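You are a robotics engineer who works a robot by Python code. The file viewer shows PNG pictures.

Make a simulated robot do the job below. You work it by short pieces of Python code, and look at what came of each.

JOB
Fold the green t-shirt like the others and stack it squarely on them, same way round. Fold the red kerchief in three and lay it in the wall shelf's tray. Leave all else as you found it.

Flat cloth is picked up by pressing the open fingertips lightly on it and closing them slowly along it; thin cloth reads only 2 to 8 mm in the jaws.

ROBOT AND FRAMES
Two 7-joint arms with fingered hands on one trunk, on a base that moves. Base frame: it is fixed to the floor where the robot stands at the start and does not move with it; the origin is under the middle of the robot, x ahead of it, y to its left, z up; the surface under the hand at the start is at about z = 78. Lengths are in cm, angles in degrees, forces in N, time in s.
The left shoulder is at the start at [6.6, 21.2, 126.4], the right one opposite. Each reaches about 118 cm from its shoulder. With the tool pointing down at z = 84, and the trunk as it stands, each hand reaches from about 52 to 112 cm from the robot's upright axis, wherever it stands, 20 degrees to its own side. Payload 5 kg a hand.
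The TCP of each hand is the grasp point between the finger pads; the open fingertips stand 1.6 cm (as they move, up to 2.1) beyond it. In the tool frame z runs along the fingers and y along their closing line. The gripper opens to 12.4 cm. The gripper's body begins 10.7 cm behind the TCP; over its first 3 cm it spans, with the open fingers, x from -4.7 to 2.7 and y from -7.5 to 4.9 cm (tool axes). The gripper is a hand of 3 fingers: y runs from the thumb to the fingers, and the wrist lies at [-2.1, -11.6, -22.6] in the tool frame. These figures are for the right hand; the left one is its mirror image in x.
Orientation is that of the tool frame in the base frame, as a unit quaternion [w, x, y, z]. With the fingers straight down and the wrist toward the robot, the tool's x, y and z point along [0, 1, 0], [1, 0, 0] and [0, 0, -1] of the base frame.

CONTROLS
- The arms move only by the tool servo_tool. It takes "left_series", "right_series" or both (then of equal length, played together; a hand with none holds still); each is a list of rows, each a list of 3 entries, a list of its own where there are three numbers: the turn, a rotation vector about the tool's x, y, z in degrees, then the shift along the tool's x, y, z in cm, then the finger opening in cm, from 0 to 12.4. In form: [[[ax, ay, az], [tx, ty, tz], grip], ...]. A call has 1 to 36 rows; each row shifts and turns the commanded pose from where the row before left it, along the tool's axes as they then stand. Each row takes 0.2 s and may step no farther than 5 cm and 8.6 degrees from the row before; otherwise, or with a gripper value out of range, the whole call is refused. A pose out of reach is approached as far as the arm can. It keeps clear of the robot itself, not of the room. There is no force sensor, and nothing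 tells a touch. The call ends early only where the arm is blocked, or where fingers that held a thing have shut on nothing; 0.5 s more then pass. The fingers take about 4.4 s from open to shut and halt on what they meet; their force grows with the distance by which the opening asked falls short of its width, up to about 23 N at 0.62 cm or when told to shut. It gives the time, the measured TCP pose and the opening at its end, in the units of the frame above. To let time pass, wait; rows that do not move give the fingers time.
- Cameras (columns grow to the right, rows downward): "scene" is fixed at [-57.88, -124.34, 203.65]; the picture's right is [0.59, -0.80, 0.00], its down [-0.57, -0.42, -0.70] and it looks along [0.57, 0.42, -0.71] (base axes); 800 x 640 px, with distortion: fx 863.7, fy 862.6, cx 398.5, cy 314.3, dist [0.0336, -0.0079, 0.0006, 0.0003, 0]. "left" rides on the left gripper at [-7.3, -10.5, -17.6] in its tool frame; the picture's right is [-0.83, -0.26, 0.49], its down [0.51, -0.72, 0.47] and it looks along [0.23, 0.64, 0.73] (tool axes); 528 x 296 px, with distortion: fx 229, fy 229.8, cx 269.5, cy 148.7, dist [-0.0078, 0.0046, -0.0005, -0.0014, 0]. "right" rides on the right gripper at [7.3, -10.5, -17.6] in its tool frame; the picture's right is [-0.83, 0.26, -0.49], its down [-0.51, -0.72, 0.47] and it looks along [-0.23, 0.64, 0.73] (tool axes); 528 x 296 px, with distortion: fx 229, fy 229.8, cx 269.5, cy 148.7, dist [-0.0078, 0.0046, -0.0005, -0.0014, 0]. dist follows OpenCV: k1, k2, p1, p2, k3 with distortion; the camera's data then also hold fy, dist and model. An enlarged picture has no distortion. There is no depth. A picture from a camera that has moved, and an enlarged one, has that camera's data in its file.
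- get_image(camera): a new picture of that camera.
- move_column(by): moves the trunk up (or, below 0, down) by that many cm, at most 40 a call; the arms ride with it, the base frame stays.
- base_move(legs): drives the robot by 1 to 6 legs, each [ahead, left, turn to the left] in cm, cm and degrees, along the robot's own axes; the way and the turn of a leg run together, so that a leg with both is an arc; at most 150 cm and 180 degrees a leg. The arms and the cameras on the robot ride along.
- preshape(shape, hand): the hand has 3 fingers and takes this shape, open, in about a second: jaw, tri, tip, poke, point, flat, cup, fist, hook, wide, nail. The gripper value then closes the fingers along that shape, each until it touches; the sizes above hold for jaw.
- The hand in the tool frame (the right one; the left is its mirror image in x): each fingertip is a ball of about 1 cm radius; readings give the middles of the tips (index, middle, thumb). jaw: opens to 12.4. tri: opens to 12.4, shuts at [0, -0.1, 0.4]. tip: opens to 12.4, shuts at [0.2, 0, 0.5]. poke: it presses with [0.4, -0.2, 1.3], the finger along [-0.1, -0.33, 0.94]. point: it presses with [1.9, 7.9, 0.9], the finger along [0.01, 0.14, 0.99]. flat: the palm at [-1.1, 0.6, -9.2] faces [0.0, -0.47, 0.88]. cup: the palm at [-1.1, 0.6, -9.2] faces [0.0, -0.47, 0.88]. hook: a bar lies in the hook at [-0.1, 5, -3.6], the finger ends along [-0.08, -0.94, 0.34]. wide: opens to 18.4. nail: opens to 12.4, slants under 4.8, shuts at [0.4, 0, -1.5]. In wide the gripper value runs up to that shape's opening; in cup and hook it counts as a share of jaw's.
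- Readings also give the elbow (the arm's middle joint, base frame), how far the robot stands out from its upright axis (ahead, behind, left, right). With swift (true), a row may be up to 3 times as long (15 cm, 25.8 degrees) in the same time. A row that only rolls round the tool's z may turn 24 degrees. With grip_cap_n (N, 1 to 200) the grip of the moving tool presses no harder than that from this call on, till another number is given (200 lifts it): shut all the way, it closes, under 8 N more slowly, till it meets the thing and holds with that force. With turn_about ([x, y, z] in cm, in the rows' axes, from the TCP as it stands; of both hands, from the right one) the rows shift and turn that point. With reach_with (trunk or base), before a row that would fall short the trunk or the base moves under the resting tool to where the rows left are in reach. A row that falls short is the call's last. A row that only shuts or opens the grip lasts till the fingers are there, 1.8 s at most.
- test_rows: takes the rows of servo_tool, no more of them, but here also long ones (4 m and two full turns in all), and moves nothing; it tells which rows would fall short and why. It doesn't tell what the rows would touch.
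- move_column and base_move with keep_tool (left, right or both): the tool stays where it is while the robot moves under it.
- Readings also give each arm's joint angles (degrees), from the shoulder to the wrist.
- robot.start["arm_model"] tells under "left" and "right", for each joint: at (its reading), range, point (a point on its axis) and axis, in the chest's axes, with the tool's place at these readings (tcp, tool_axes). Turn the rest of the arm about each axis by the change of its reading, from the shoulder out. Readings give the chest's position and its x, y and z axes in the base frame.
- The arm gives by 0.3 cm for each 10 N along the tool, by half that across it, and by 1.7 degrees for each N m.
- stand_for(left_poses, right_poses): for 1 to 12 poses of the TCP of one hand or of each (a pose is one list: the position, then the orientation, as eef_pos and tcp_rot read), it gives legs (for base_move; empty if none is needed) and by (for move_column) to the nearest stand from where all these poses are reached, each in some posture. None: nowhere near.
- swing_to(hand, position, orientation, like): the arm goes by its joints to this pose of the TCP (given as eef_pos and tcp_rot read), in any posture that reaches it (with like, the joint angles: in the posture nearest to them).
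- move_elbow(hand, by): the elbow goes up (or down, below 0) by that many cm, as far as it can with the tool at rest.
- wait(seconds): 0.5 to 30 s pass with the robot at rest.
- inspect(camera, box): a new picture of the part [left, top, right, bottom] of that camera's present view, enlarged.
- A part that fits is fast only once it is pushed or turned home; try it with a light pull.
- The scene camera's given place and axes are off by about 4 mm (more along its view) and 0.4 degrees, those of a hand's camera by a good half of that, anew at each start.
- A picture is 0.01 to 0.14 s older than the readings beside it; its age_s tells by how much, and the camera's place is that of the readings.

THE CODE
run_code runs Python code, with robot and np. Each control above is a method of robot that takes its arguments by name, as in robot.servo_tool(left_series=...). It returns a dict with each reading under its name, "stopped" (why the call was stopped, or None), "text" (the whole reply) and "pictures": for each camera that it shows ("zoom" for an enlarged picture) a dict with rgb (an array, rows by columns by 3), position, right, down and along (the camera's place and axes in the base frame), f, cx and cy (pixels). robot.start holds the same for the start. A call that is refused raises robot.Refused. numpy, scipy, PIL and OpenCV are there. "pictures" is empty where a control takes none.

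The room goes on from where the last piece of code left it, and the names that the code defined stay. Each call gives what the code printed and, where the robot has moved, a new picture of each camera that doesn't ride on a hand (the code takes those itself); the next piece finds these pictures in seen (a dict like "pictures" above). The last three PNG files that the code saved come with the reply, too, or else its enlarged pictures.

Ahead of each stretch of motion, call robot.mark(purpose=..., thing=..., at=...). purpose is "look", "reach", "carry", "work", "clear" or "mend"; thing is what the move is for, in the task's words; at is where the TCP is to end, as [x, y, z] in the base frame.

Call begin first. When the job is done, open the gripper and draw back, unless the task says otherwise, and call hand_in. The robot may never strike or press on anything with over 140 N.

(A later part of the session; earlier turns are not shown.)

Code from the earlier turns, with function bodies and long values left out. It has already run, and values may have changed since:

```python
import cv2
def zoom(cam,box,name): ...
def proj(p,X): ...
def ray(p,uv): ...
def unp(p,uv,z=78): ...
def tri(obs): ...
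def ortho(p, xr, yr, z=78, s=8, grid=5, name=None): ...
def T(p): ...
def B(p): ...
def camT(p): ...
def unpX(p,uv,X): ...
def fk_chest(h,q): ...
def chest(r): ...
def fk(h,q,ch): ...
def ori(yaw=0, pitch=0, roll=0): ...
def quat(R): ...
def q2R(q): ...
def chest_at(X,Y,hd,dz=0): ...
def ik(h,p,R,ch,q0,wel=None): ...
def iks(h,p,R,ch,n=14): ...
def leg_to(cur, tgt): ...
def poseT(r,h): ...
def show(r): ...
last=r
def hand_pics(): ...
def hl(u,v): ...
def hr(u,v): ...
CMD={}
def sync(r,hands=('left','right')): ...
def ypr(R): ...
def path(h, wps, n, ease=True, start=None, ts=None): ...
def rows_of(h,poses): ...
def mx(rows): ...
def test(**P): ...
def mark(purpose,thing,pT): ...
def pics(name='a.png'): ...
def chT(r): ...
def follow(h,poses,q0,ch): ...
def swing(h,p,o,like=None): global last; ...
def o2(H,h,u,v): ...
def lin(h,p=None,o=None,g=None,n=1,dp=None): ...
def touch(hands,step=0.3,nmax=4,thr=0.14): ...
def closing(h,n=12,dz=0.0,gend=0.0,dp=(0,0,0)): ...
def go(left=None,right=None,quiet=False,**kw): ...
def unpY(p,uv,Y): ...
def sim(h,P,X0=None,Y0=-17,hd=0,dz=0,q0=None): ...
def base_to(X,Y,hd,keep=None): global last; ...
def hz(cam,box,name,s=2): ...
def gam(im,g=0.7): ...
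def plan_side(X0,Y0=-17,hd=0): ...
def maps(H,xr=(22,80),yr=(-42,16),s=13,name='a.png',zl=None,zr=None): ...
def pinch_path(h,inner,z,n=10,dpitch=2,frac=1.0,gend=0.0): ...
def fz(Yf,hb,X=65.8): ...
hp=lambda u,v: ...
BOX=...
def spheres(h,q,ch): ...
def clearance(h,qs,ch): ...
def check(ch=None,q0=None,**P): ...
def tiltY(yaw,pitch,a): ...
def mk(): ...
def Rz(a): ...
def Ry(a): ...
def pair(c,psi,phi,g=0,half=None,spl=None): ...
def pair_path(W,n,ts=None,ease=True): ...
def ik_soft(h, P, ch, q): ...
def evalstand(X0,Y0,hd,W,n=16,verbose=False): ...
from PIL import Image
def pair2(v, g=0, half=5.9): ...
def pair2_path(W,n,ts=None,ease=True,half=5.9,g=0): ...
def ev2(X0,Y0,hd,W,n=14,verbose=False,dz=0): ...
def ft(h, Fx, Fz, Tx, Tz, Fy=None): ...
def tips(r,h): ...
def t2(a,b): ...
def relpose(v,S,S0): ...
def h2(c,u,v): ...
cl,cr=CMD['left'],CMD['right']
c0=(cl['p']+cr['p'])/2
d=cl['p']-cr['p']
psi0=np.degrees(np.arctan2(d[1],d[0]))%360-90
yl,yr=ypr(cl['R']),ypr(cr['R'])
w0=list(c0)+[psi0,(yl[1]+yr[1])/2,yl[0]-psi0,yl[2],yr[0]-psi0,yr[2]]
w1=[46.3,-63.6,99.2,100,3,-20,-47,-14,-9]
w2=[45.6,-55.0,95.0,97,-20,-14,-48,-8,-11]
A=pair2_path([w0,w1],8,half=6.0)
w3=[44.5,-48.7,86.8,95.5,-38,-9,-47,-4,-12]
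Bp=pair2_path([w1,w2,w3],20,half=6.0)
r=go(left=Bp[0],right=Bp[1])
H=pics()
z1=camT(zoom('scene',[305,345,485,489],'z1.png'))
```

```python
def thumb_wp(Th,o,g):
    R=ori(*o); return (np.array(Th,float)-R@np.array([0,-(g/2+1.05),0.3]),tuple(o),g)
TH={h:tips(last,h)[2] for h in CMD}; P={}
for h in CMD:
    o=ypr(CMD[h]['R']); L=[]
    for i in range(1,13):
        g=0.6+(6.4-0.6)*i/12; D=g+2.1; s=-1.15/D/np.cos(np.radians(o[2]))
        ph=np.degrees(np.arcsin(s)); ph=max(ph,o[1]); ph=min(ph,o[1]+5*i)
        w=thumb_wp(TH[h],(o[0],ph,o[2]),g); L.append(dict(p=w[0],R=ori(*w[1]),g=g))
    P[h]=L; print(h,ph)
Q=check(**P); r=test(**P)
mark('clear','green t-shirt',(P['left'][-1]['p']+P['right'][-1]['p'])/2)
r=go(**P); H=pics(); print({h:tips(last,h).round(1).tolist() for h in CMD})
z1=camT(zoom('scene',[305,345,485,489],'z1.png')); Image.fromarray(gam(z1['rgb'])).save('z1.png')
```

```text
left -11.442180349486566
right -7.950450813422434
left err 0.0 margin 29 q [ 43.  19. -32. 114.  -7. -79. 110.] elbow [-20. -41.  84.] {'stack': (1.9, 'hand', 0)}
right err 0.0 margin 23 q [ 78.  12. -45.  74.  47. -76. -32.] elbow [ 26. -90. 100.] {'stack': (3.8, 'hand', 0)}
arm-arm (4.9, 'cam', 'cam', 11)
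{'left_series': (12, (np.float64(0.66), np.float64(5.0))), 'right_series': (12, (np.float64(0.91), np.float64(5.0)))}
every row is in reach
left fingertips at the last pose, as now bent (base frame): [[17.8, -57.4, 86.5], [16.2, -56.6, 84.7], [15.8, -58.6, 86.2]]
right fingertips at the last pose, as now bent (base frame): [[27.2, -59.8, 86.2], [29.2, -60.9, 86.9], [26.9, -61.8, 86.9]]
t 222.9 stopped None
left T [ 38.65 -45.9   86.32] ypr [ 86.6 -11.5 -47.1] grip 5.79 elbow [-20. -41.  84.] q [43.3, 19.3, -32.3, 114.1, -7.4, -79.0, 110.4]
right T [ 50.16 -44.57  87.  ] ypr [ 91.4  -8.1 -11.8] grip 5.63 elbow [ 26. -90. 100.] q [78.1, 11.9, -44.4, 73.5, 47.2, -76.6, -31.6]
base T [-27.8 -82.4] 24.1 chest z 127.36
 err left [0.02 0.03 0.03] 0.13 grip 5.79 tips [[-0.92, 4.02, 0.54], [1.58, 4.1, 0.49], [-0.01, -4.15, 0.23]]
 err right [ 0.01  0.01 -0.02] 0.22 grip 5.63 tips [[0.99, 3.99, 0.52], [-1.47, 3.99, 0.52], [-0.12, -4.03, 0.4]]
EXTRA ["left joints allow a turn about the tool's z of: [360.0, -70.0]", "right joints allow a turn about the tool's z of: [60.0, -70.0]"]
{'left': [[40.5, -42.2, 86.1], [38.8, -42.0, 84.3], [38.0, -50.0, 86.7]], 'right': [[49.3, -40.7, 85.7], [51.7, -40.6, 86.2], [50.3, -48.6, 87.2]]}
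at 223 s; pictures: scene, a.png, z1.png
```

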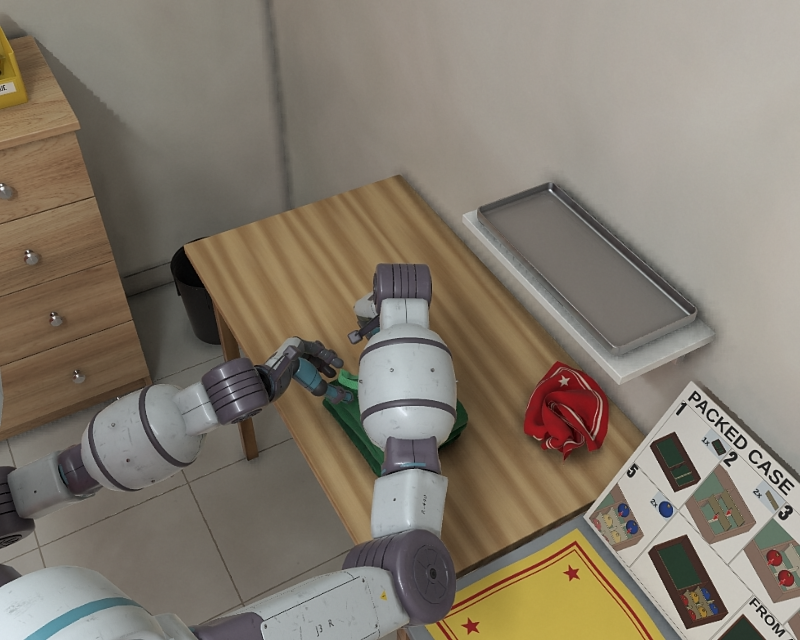

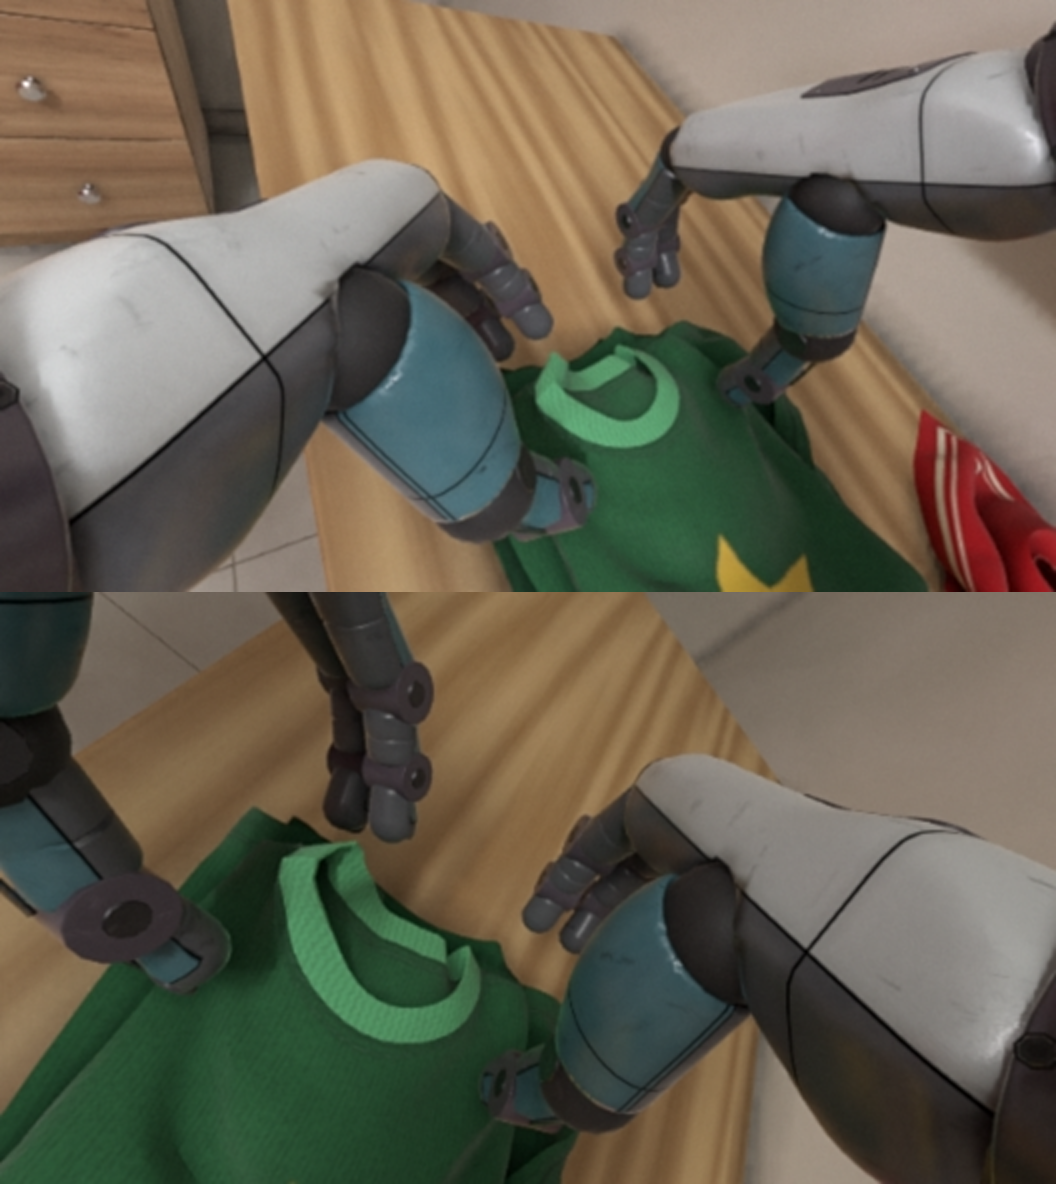

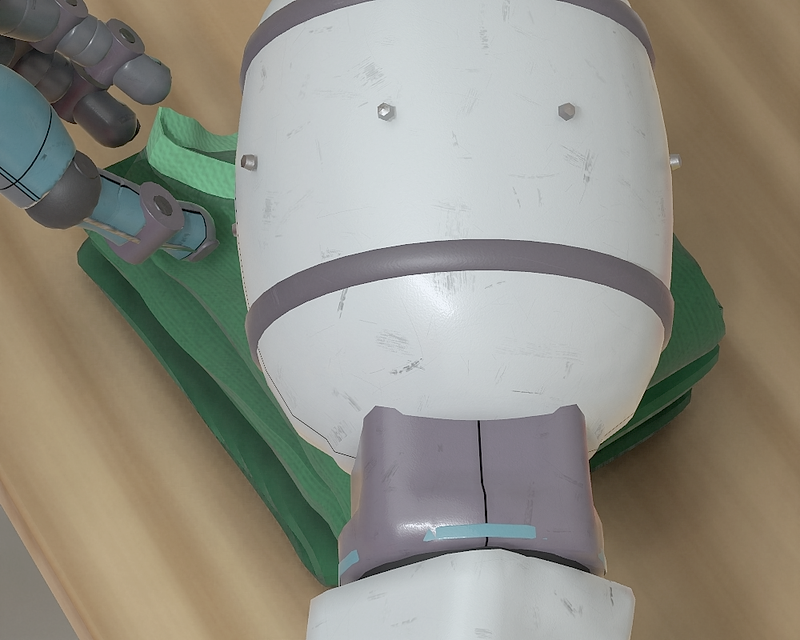

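```python
zk2=camT(zoom('scene',[503,355,636,461],'zk.png')); Image.fromarray(gam(zk2['rgb'])).save('zk.png')
im=ortho(zk2,(60,86),(-79,-51),z=79,s=30,grid=2); Image.fromarray(gam(im)).save('a.png')
zt2=camT(zoom('scene',[455,170,725,386],'zt.png'))
```

```text
at 223 s; pictures: zk.png, a.png, zt.png
```

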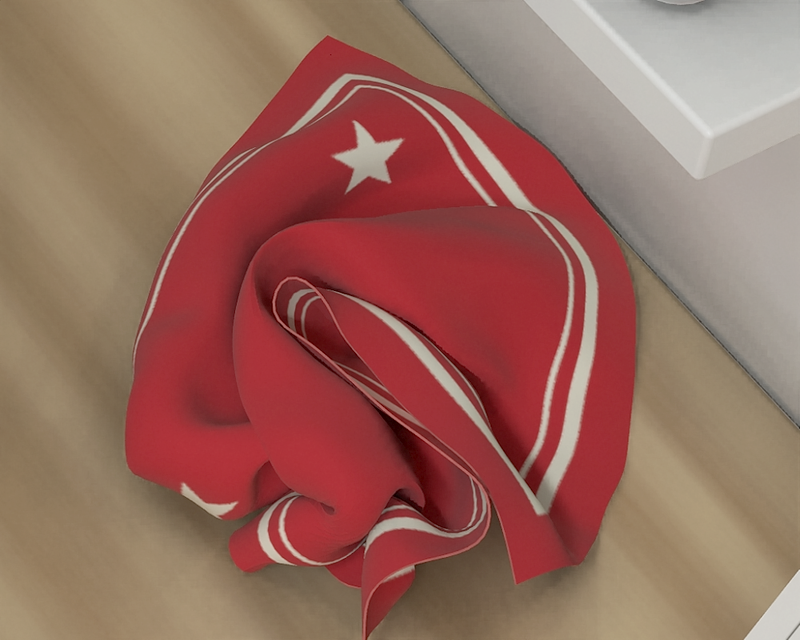

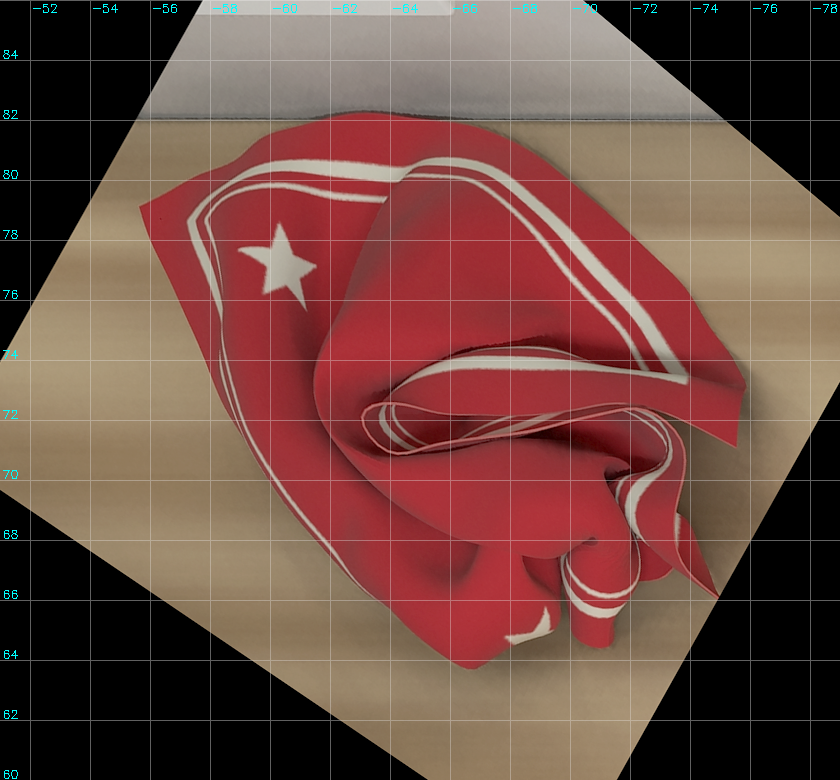

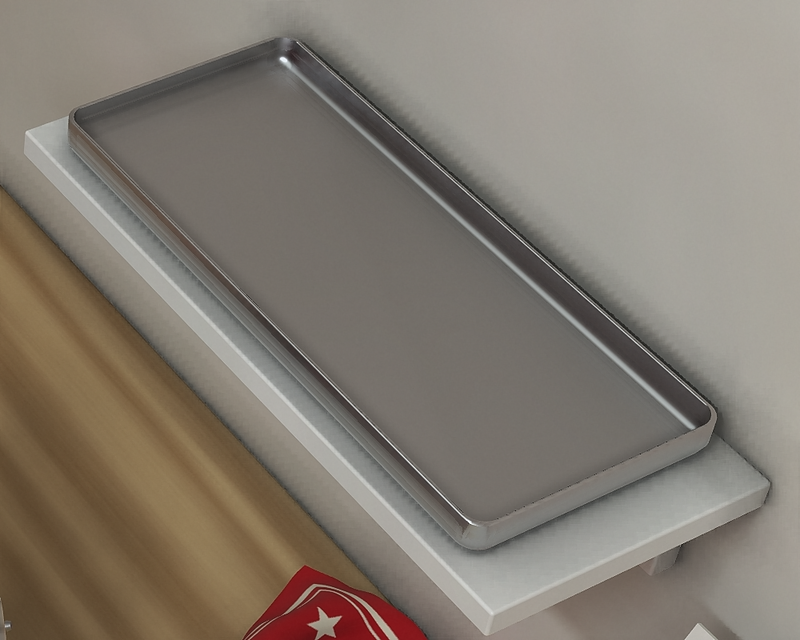

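```python
BOX['stack']=((34.5,-65.5,78),(56,-41,87))
PL=path('left',[((37.5,-45.5,92),(80,-6,-43),5.8),((32,-42,100),(50,10,-25),5.2),((27,-40,104),(20,25,-5),4.6)],30,ts=[0.22,0.55,1])
PR=path('right',[((50.2,-45.5,93),(86,-4,-11),5.6),((51,-56,98),(50,14,-6),5.2),((56,-74,92),(5,28,0),4.6)],30,ts=[0.22,0.55,1])
Q=check(left=PL,right=PR); r=test(left=PL,right=PR)
```

```text
left err 0.0 margin 9 q [ 59.  49. -36. 135.  19. -77.  56.] elbow [-26. -20. 101.] {'stack': (0.5, 'hand', 0)}
right err 0.0 margin 30 q [ 45.  23. -18. 113. -12. -73.  41.] elbow [  10. -108.   86.] {'stack': (3.6, 'hand', 0)}
arm-arm (4.8, 'cam', 'cam', 4)
{'left_series': (30, (np.float64(1.53), np.float64(4.83))), 'right_series': (30, (np.float64(1.84), np.float64(6.08)))}
every row is in reach
left fingertips at the last pose, as now bent (base frame): [[12.0, -48.6, 105.3], [12.3, -46.1, 105.2], [4.5, -47.4, 102.0]]
right fingertips at the last pose, as now bent (base frame): [[24.5, -90.9, 93.5], [23.8, -93.2, 93.5], [17.2, -89.4, 89.7]]
at 223 s; pictures: scene
```

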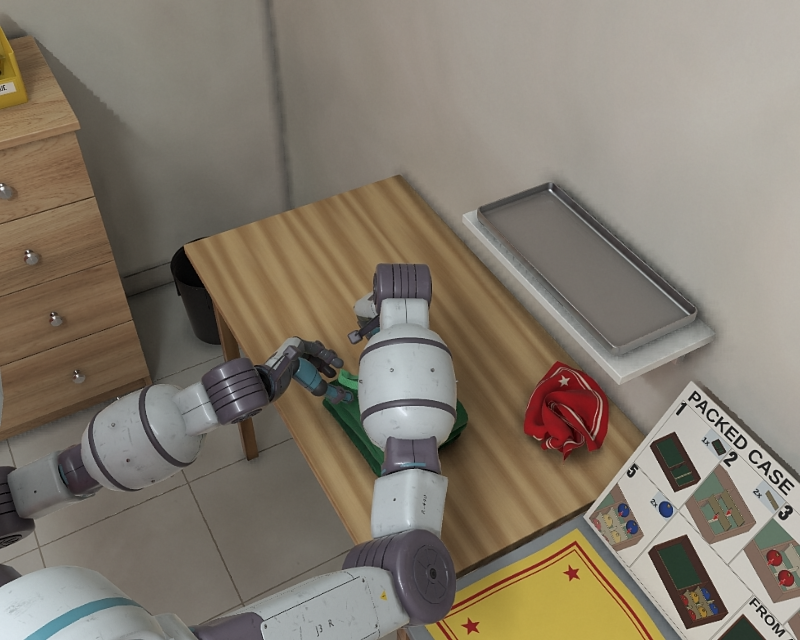

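```python
PL=path('left',[((37.5,-45.5,92),(80,-6,-43),5.8),((33,-42,99),(45,8,-24),5.2),((30,-40,102),(10,22,-3),4.6)],28,ts=[0.22,0.55,1])
PR=path('right',[((50.2,-45.5,93),(86,-4,-11),5.6),((51,-57,97.5),(50,8,-6),5.2),((58,-76,91),(5,16,0),4.6)],28,ts=[0.22,0.55,1])
mark('reach','red kerchief',PR[-1]['p'])
r=go(left=PL,right=PR); H=pics()
z2b=camT(zoom('scene',[305,335,495,489],'z2.png'))
```

```text
t 229.1 stopped None
left T [ 29.97 -40.   101.98] ypr [10.3 22.1 -3.2] grip 4.66 elbow [-25. -20. 101.] q [60.4, 49.1, -36.4, 128.8, 28.5, -68.8, 45.4]
right T [ 58.04 -75.92  91.  ] ypr [ 5.1 16.1  0.3] grip 4.59 elbow [  15. -110.   90.] q [51.2, 28.3, -19.6, 107.7, 2.4, -80.7, 41.0]
base T [-27.8 -82.4] 24.1 chest z 127.33
 err left [-0.03 -0.   -0.02] 0.36 grip 4.66 tips [[-0.81, 3.14, 0.47], [1.59, 3.34, 0.56], [0.04, -3.54, 0.38]]
 err right [0.04 0.08 0.  ] 0.3 grip 4.59 tips [[0.74, 3.22, 0.49], [-1.49, 3.26, 0.53], [0.02, -3.49, 0.43]]
EXTRA ["left joints allow a turn about the tool's z of: [230.0, -60.0]", "right joints allow a turn about the tool's z of: [130.0, -230.0]"]
at 229 s; pictures: scene, a.png, z2.png
```

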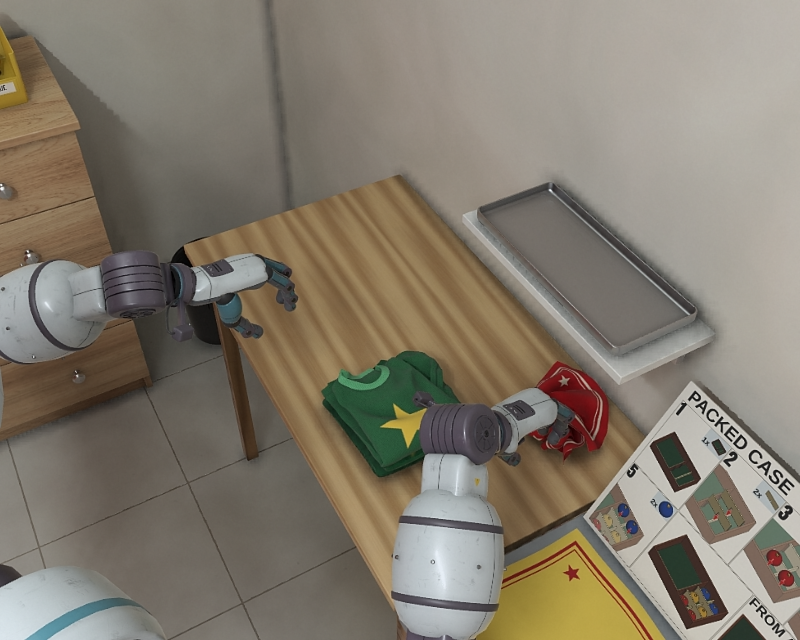

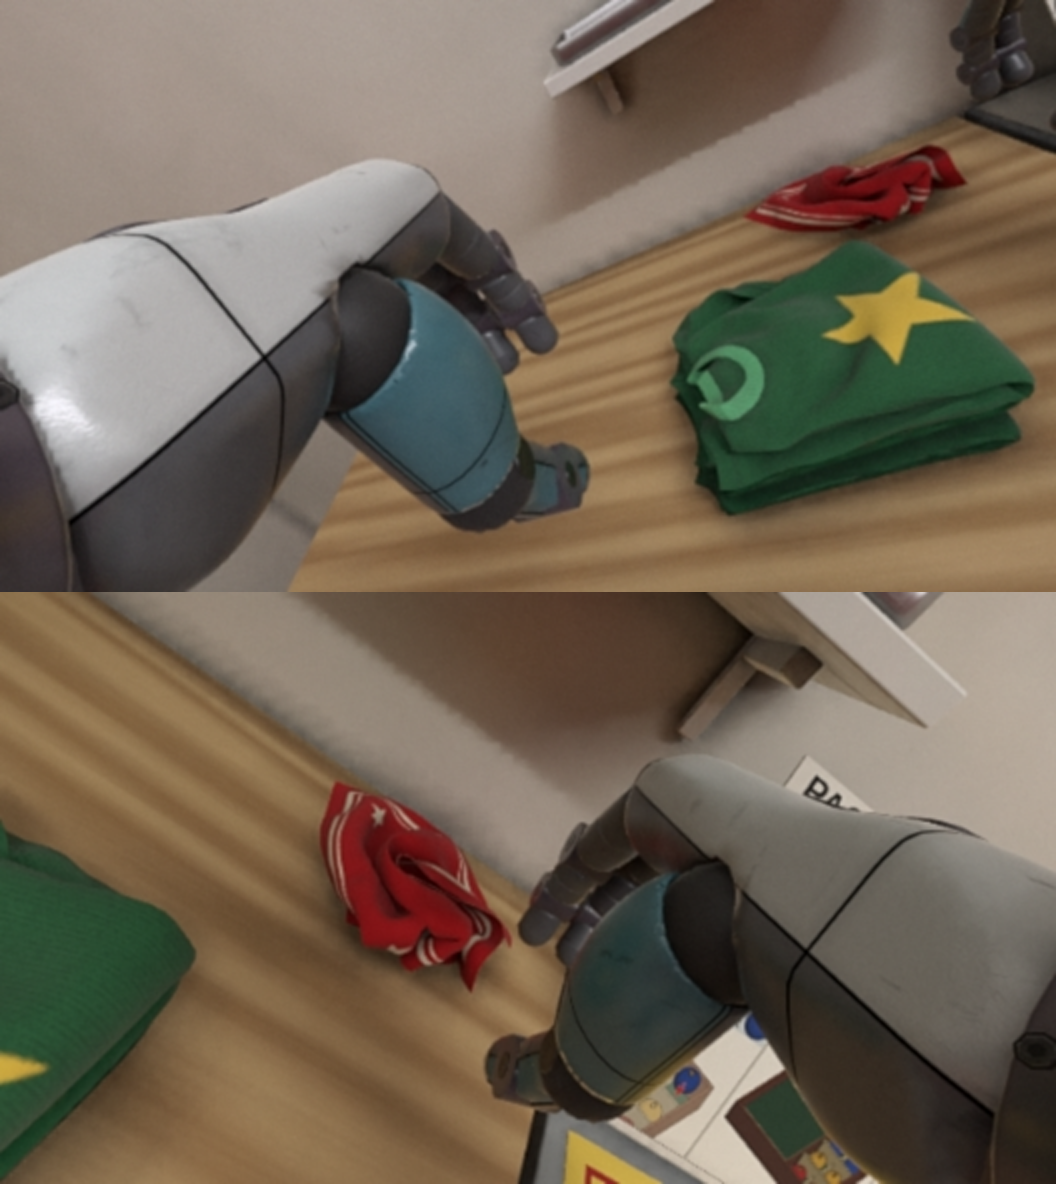

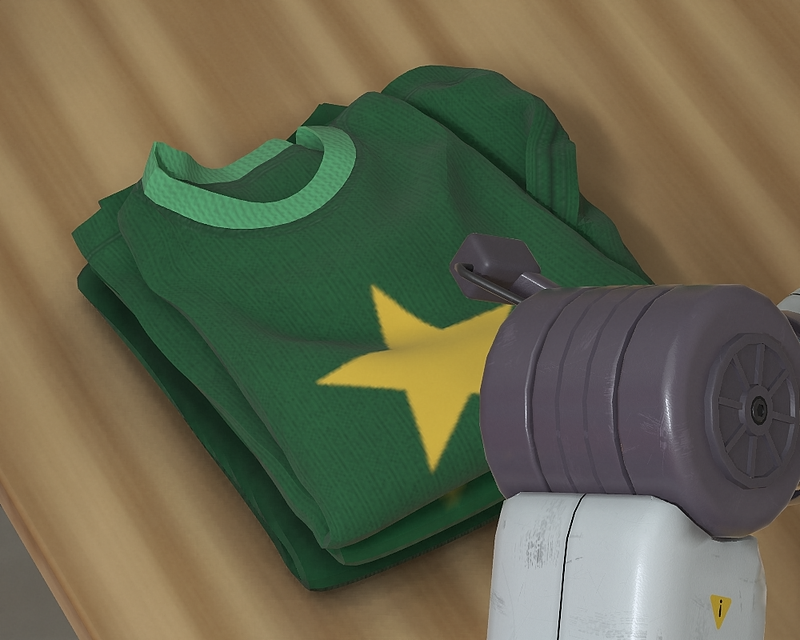

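```python
zl=hz('left',[320,105,528,270],'zl.png')
for nm,a,b in [('collarL',(156,142),None),('shL',(118,212),None),('hemL',(72,233),None),('shR',(368,92),None),('bulge1',(425,66),None),('bulge2',(500,74),None),('bulge3',(545,103),None),('bulge4',(575,142),None),('bulge5',(600,210),None),('foldL',(330,548),None),('startop',(372,285),None)]:
    print(nm,[np.round(unp(z2b,a,z)[:2],1) for z in (84,85.5)])
a=ortho(z2b,(30,60),(-68,-38),z=85.2,s=24,grid=2); b=ortho(zl,(30.7,60.7),(-68.5,-38.5),z=84.9,s=24,grid=2)
ref=np.array([(37.1,-64.0),(53.6,-62.6),(52.3,-44.0),(48,-42.3),(38.1,-43.1),(34.9,-45.4)])
pts=np.array([((-38-y)*24,(60-x)*24) for x,y in ref],np.int32)
for im in (a,b): cv2.polylines(im,[pts],True,(255,0,255),1)
Image.fromarray(gam(np.hstack([a,b]))).save('a.png')
zr=hz('right',[150,85,280,210],'zr.png')
```

```text
collarL [array([ 40.2, -41.2]), array([ 39.6, -42.4])]
shL [array([ 36.9, -44. ]), array([ 36.5, -45.2])]
hemL [array([ 34.7, -44.1]), array([ 34.2, -45.3])]
shR [array([ 49.7, -43.2]), array([ 49.1, -44.4])]
bulge1 [array([ 52.7, -43.1]), array([ 52.1, -44.3])]
bulge2 [array([ 55.4, -45.2]), array([ 54.7, -46.3])]
bulge3 [array([ 56.3, -47.6]), array([ 55.6, -48.8])]
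bulge4 [array([ 56.3, -50.3]), array([ 55.5, -51.4])]
bulge5 [array([ 55.2, -54.1]), array([ 54.5, -55.2])]
foldL [array([ 36.6, -63.8]), array([ 36.1, -64.7])]
startop [array([ 44.6, -52.9]), array([ 44., -54.])]
Traceback (most recent call last):
  File "code105", line 8, in <module>
    Image.fromarray(gam(np.hstack([a,b]))).save('a.png')
                        ~~~~~~~~~^^^^^^^
ValueError: all the input array dimensions except for the concatenation axis must match exactly, but along dimension 0, the array at index 0 has size 720 and the array at index 1 has size 721
at 229 s; pictures: zl.png
```

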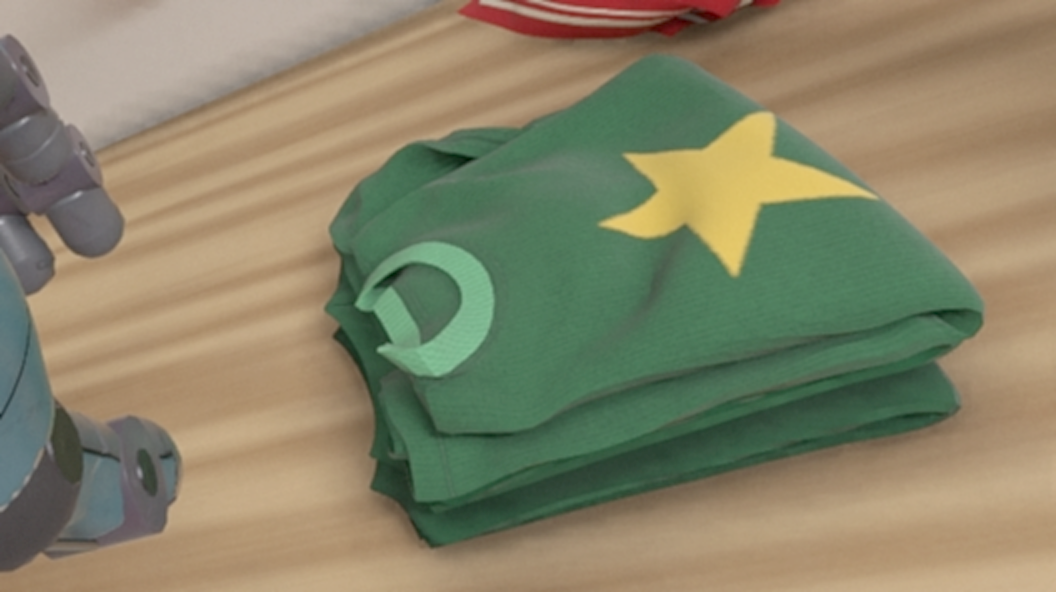

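```python
Image.fromarray(gam(np.hstack([a[:720,:720],b[:720,:720]]))).save('a.png')
for nm,p,q in [('bulge4',(560,128),(452,132)),('hemL',(72,233),(415,503)),('startop',(372,285),(598,226)),('starL',(316,383),(737,277)),('shR',(368,92),(345,250)),('collarL',(156,142),(377,348))]:
    print(nm,tri([(z2b,p),h2(zl,*q)]))
zr=hz('right',[150,85,280,210],'zr.png'); zl2=hz('left',[365,60,495,130],'zl.png')
```

```text
bulge4 (array([ 55.16, -50.6 ,  85.24]), array([0.43, 0.43]))
hemL (array([ 34.86, -43.75,  83.6 ]), array([0.06, 0.06]))
startop (array([ 43.81, -54.3 ,  85.95]), array([0.01, 0.01]))
starL (array([ 39.5 , -57.38,  85.62]), array([0.03, 0.03]))
shR (array([ 49.61, -43.46,  84.2 ]), array([0.08, 0.08]))
collarL (array([ 38.7 , -44.64,  88.29]), array([0.04, 0.04]))
at 229 s; pictures: a.png, zr.png, zl.png
```

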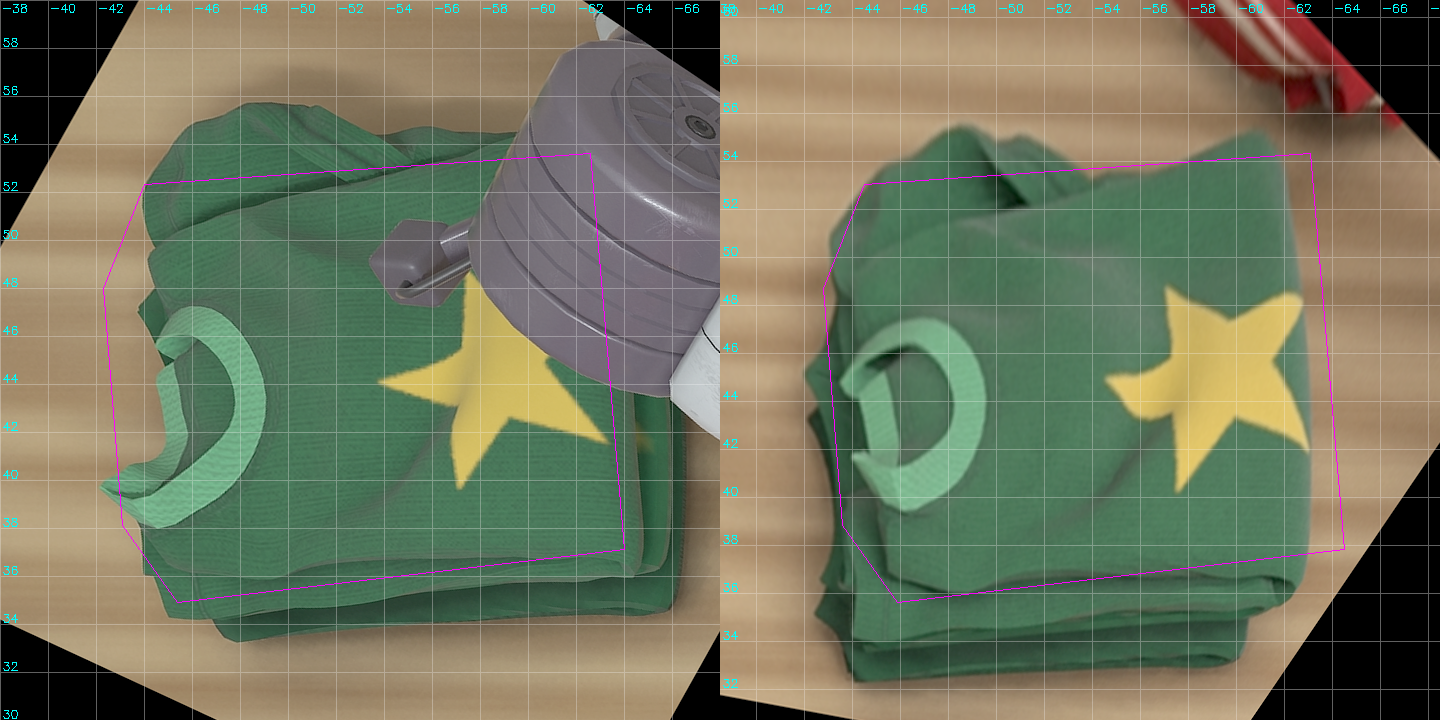

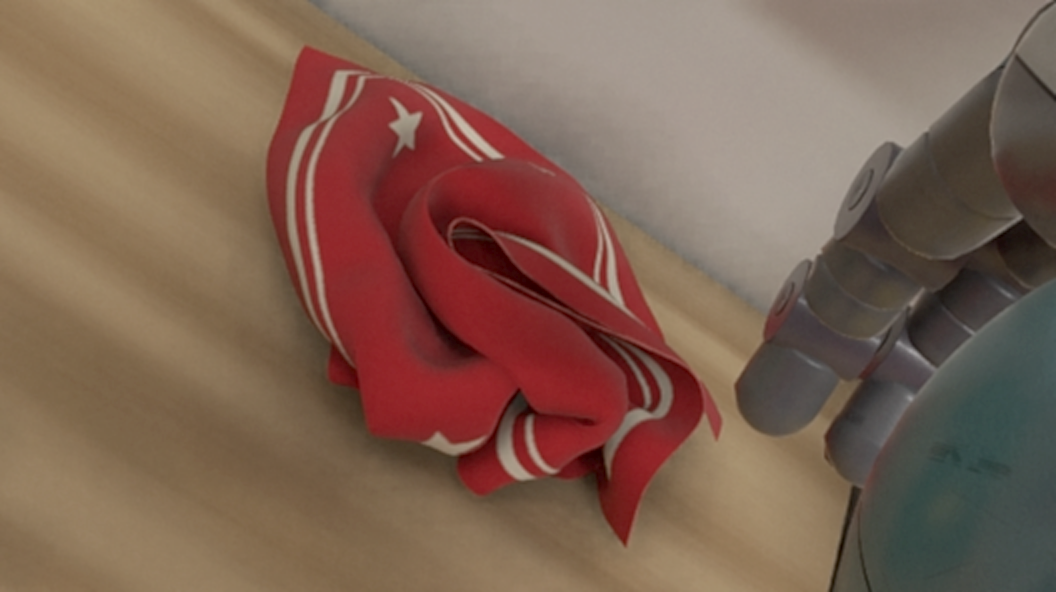

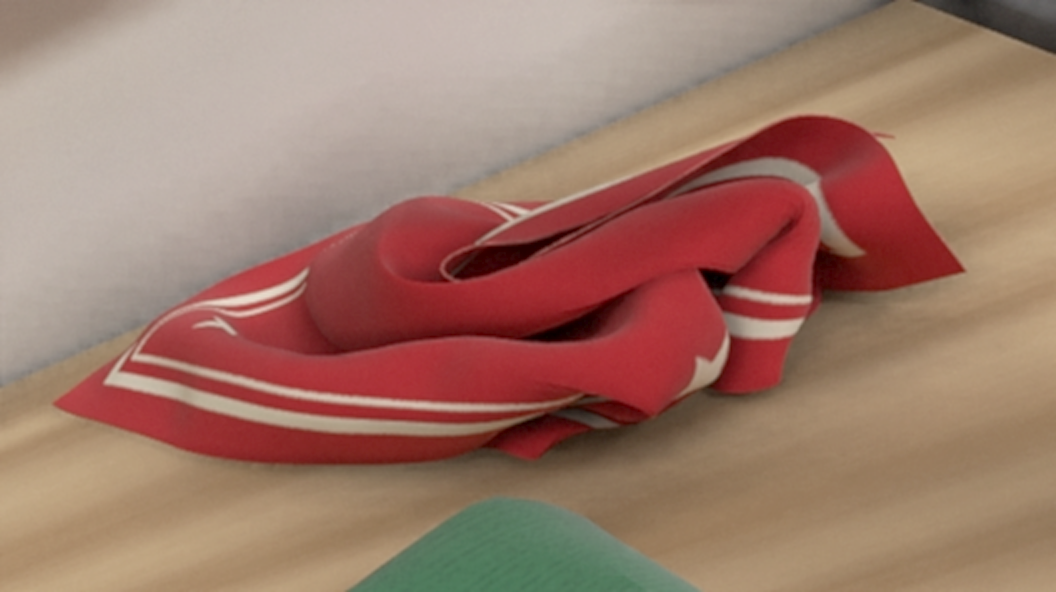

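```python
def fing_wp(F,o,g,h='left'):
    R=ori(*o); s=1 if h=='left' else -1
    return (np.array(F,float)-R@np.array([0.35*s,g/2+1.05,0.5]),tuple(o),g)
W=[fing_wp((50,-46,98),(8,-5,0),8),fing_wp((59.8,-48.6,89.5),(5,-22,0),9),fing_wp((59.3,-48.7,83.4),(5,-30,0),9),fing_wp((56,-49,83.7),(5,-29,0),9),fing_wp((53.7,-49.2,84.7),(5,-27,0),9)]
PL=path('left',W,30,ts=[0.32,0.56,0.73,0.86,1])
print([np.round(p['p']+p['R']@np.array([0,-p['g']/2-1.05,0.3]),1).tolist() for p in PL[14::3]])
Q=check(left=PL); r=test(left=PL)
```

```text
[[48.6, -49.6, 95.4], [49.8, -49.9, 91.5], [49.6, -49.9, 89.1], [46.5, -50.2, 89.3], [44.9, -50.3, 89.6], [44.0, -50.4, 89.9]]
left err 0.0 margin 17 q [ 87.  11. -54.  65.  48. -93.  22.] elbow [  6. -37. 106.] {'shelf': (4.0, 'wrist', 19), 'tray': (4.7, 'wrist', 19), 'stack': (1.1, 'hand', 24)}
arm-arm (8.8, 'cam', 'cam', 29)
{'left_series': (30, (np.float64(2.65), np.float64(3.33)))}
every row is in reach
left fingertips at the last pose, as now bent (base frame): [[26.3, -67.3, 85.8], [27.2, -65.1, 85.7], [21.0, -64.6, 88.9]]
at 229 s; pictures: scene
```

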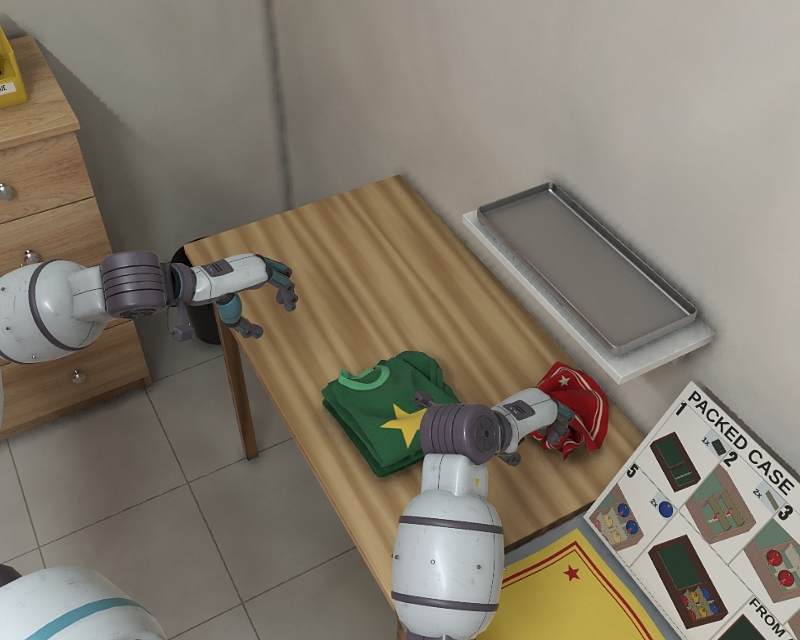

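```python
PL=path('left',W[:3],22,ts=[0.45,0.76,1])
mark('reach','green t-shirt',PL[-1]['p'])
r=go(left=PL); H=pics(); print(tips(last,'left').round(1))
zl=hz('left',[170,110,400,260],'zl.png')
z2b=camT(zoom('scene',[345,315,495,435],'z2.png'))
```

```text
t 234.0 stopped None
left T [ 54.77 -49.39  86.59] ypr [  5.  -29.8  -0.1] grip 9.01 elbow [ 12. -44. 111.] q [93.1, 1.5, -54.5, 42.1, 48.2, -87.6, 13.0]
right T [ 57.99 -75.92  90.98] ypr [ 5.1 16.1  0.2] grip 4.59 elbow [  15. -110.   90.] q [51.1, 28.3, -19.6, 107.7, 2.3, -80.7, 41.0]
base T [-27.8 -82.4] 24.1 chest z 127.35
 err left [-0.03  0.06 -0.02] 0.25 grip 9.01 tips [[-0.91, 5.45, 0.51], [1.58, 5.51, 0.49], [0.02, -5.47, 0.39]]
EXTRA ["left joints allow a turn about the tool's z of: [30.0, -60.0]"]
[[ 59.3 -49.9  83.4]
 [ 59.2 -47.4  83.4]
 [ 49.8 -49.8  89. ]]
at 234 s; pictures: scene, a.png, zl.png, z2.png
```

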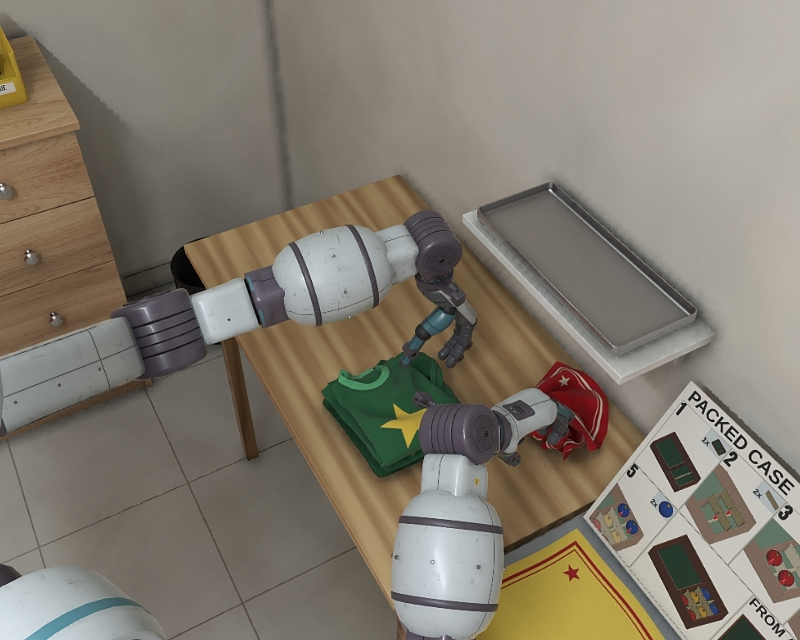

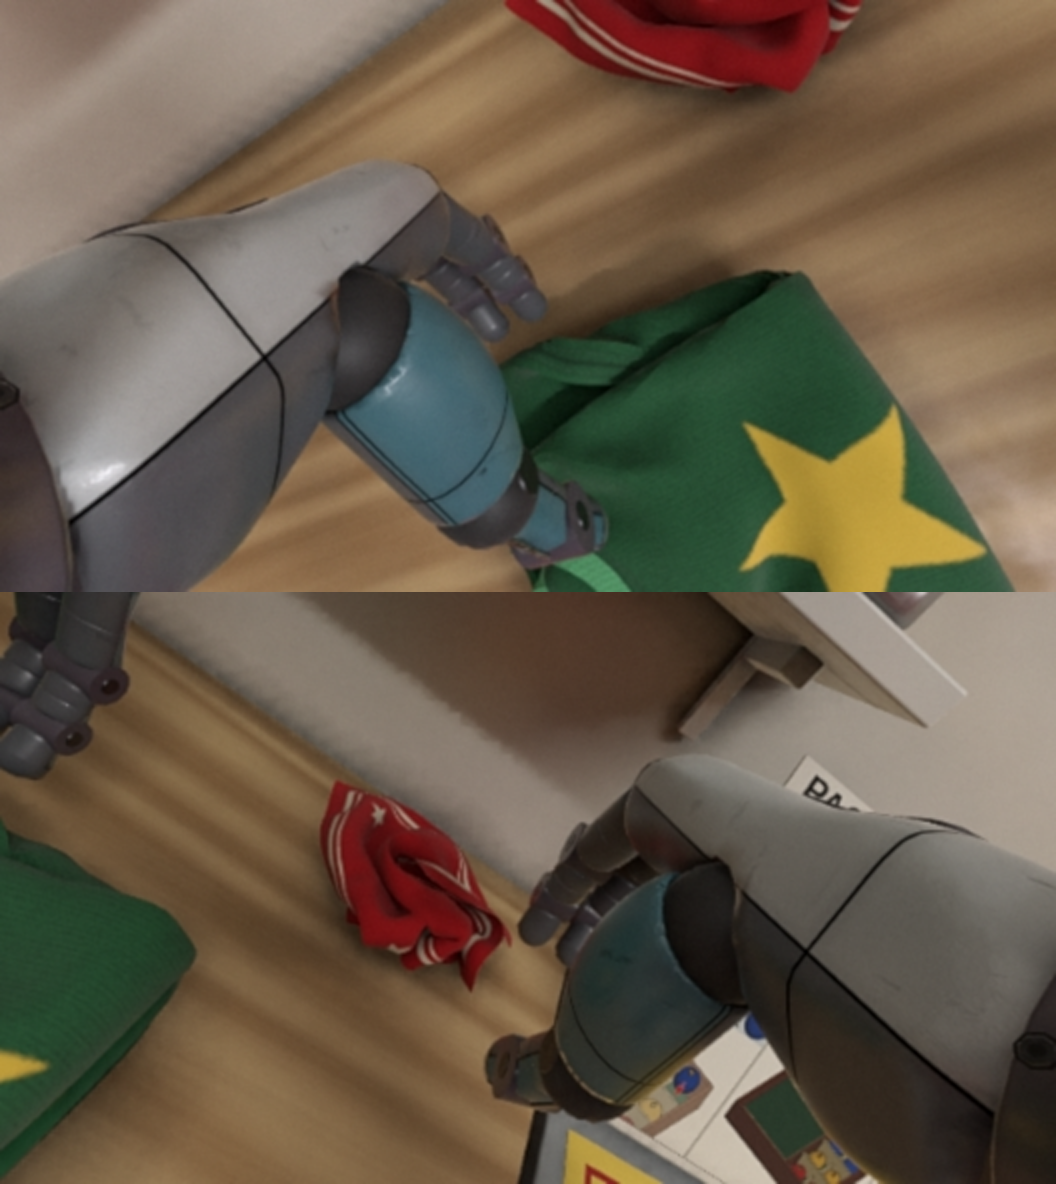

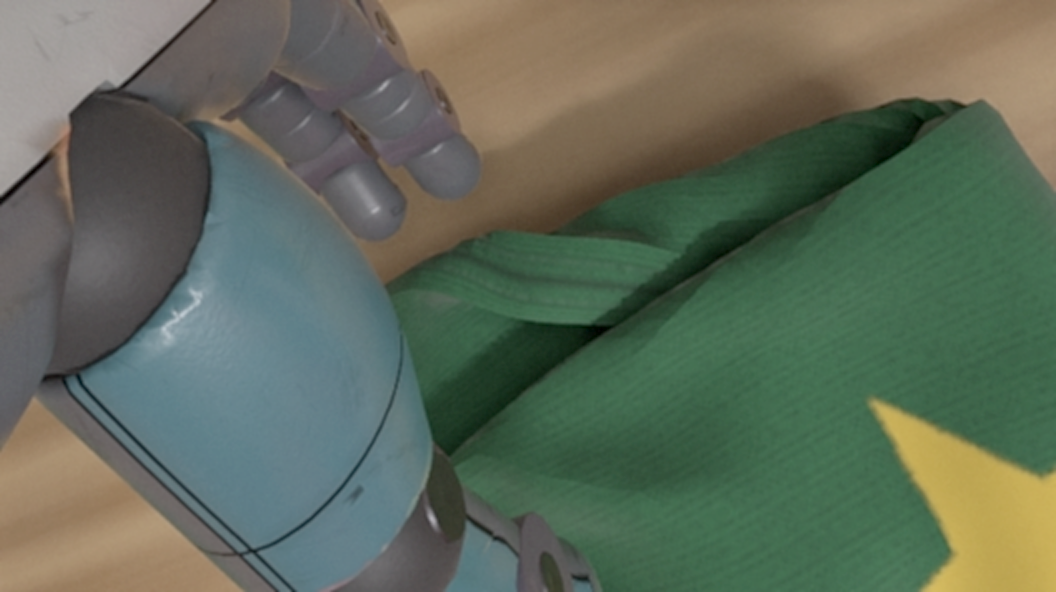

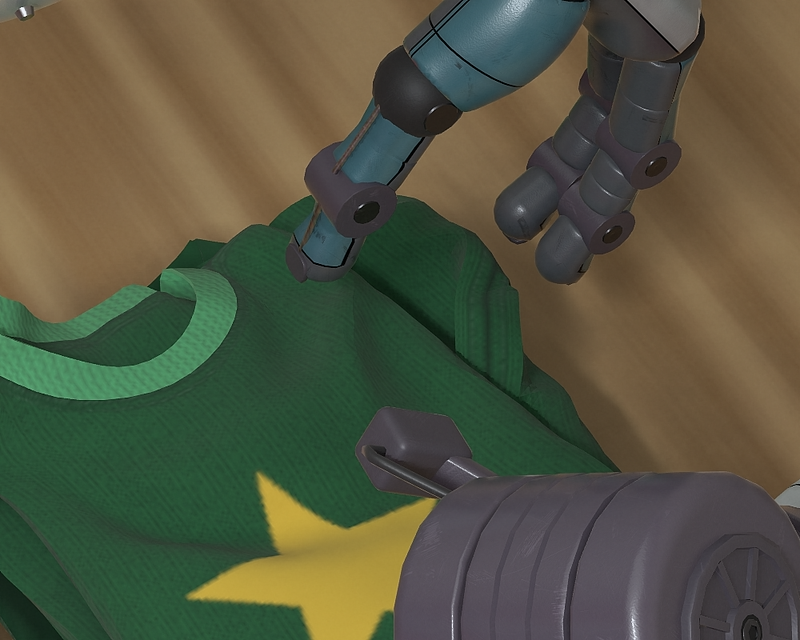

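```python
PL=path('left',[fing_wp((56,-48.9,83.6),(5,-29,0),9),fing_wp((53.5,-49.1,84.6),(5,-27,0),9)],9)
mark('work','green t-shirt',PL[-1]['p'])
r=go(left=PL); H=pics(); print(tips(last,'left').round(1))
zl=hz('left',[170,80,460,280],'zl.png')
z2b=camT(zoom('scene',[310,325,495,480],'z2.png'))
```

```text
t 236.3 stopped None
left T [ 48.81 -49.85  87.6 ] ypr [  4.9 -27.    0.1] grip 9.02 elbow [  6. -37. 106.] q [86.7, 11.2, -54.4, 65.8, 48.0, -92.9, 22.1]
right T [ 57.98 -75.92  90.97] ypr [ 5.1 16.1  0.3] grip 4.59 elbow [  15. -110.   90.] q [51.2, 28.3, -19.6, 107.8, 2.4, -80.7, 41.0]
base T [-27.8 -82.4] 24.1 chest z 127.3
 err left [-0.02  0.01  0.03] 0.15 grip 9.02 tips [[-0.91, 5.45, 0.51], [1.58, 5.51, 0.49], [0.02, -5.47, 0.39]]
EXTRA ["left joints allow a turn about the tool's z of: [70.0, -90.0]"]
[[ 53.5 -50.4  84.7]
 [ 53.3 -47.9  84.7]
 [ 43.8 -50.3  89.7]]
at 236 s; pictures: scene, a.png, zl.png, z2.png
```

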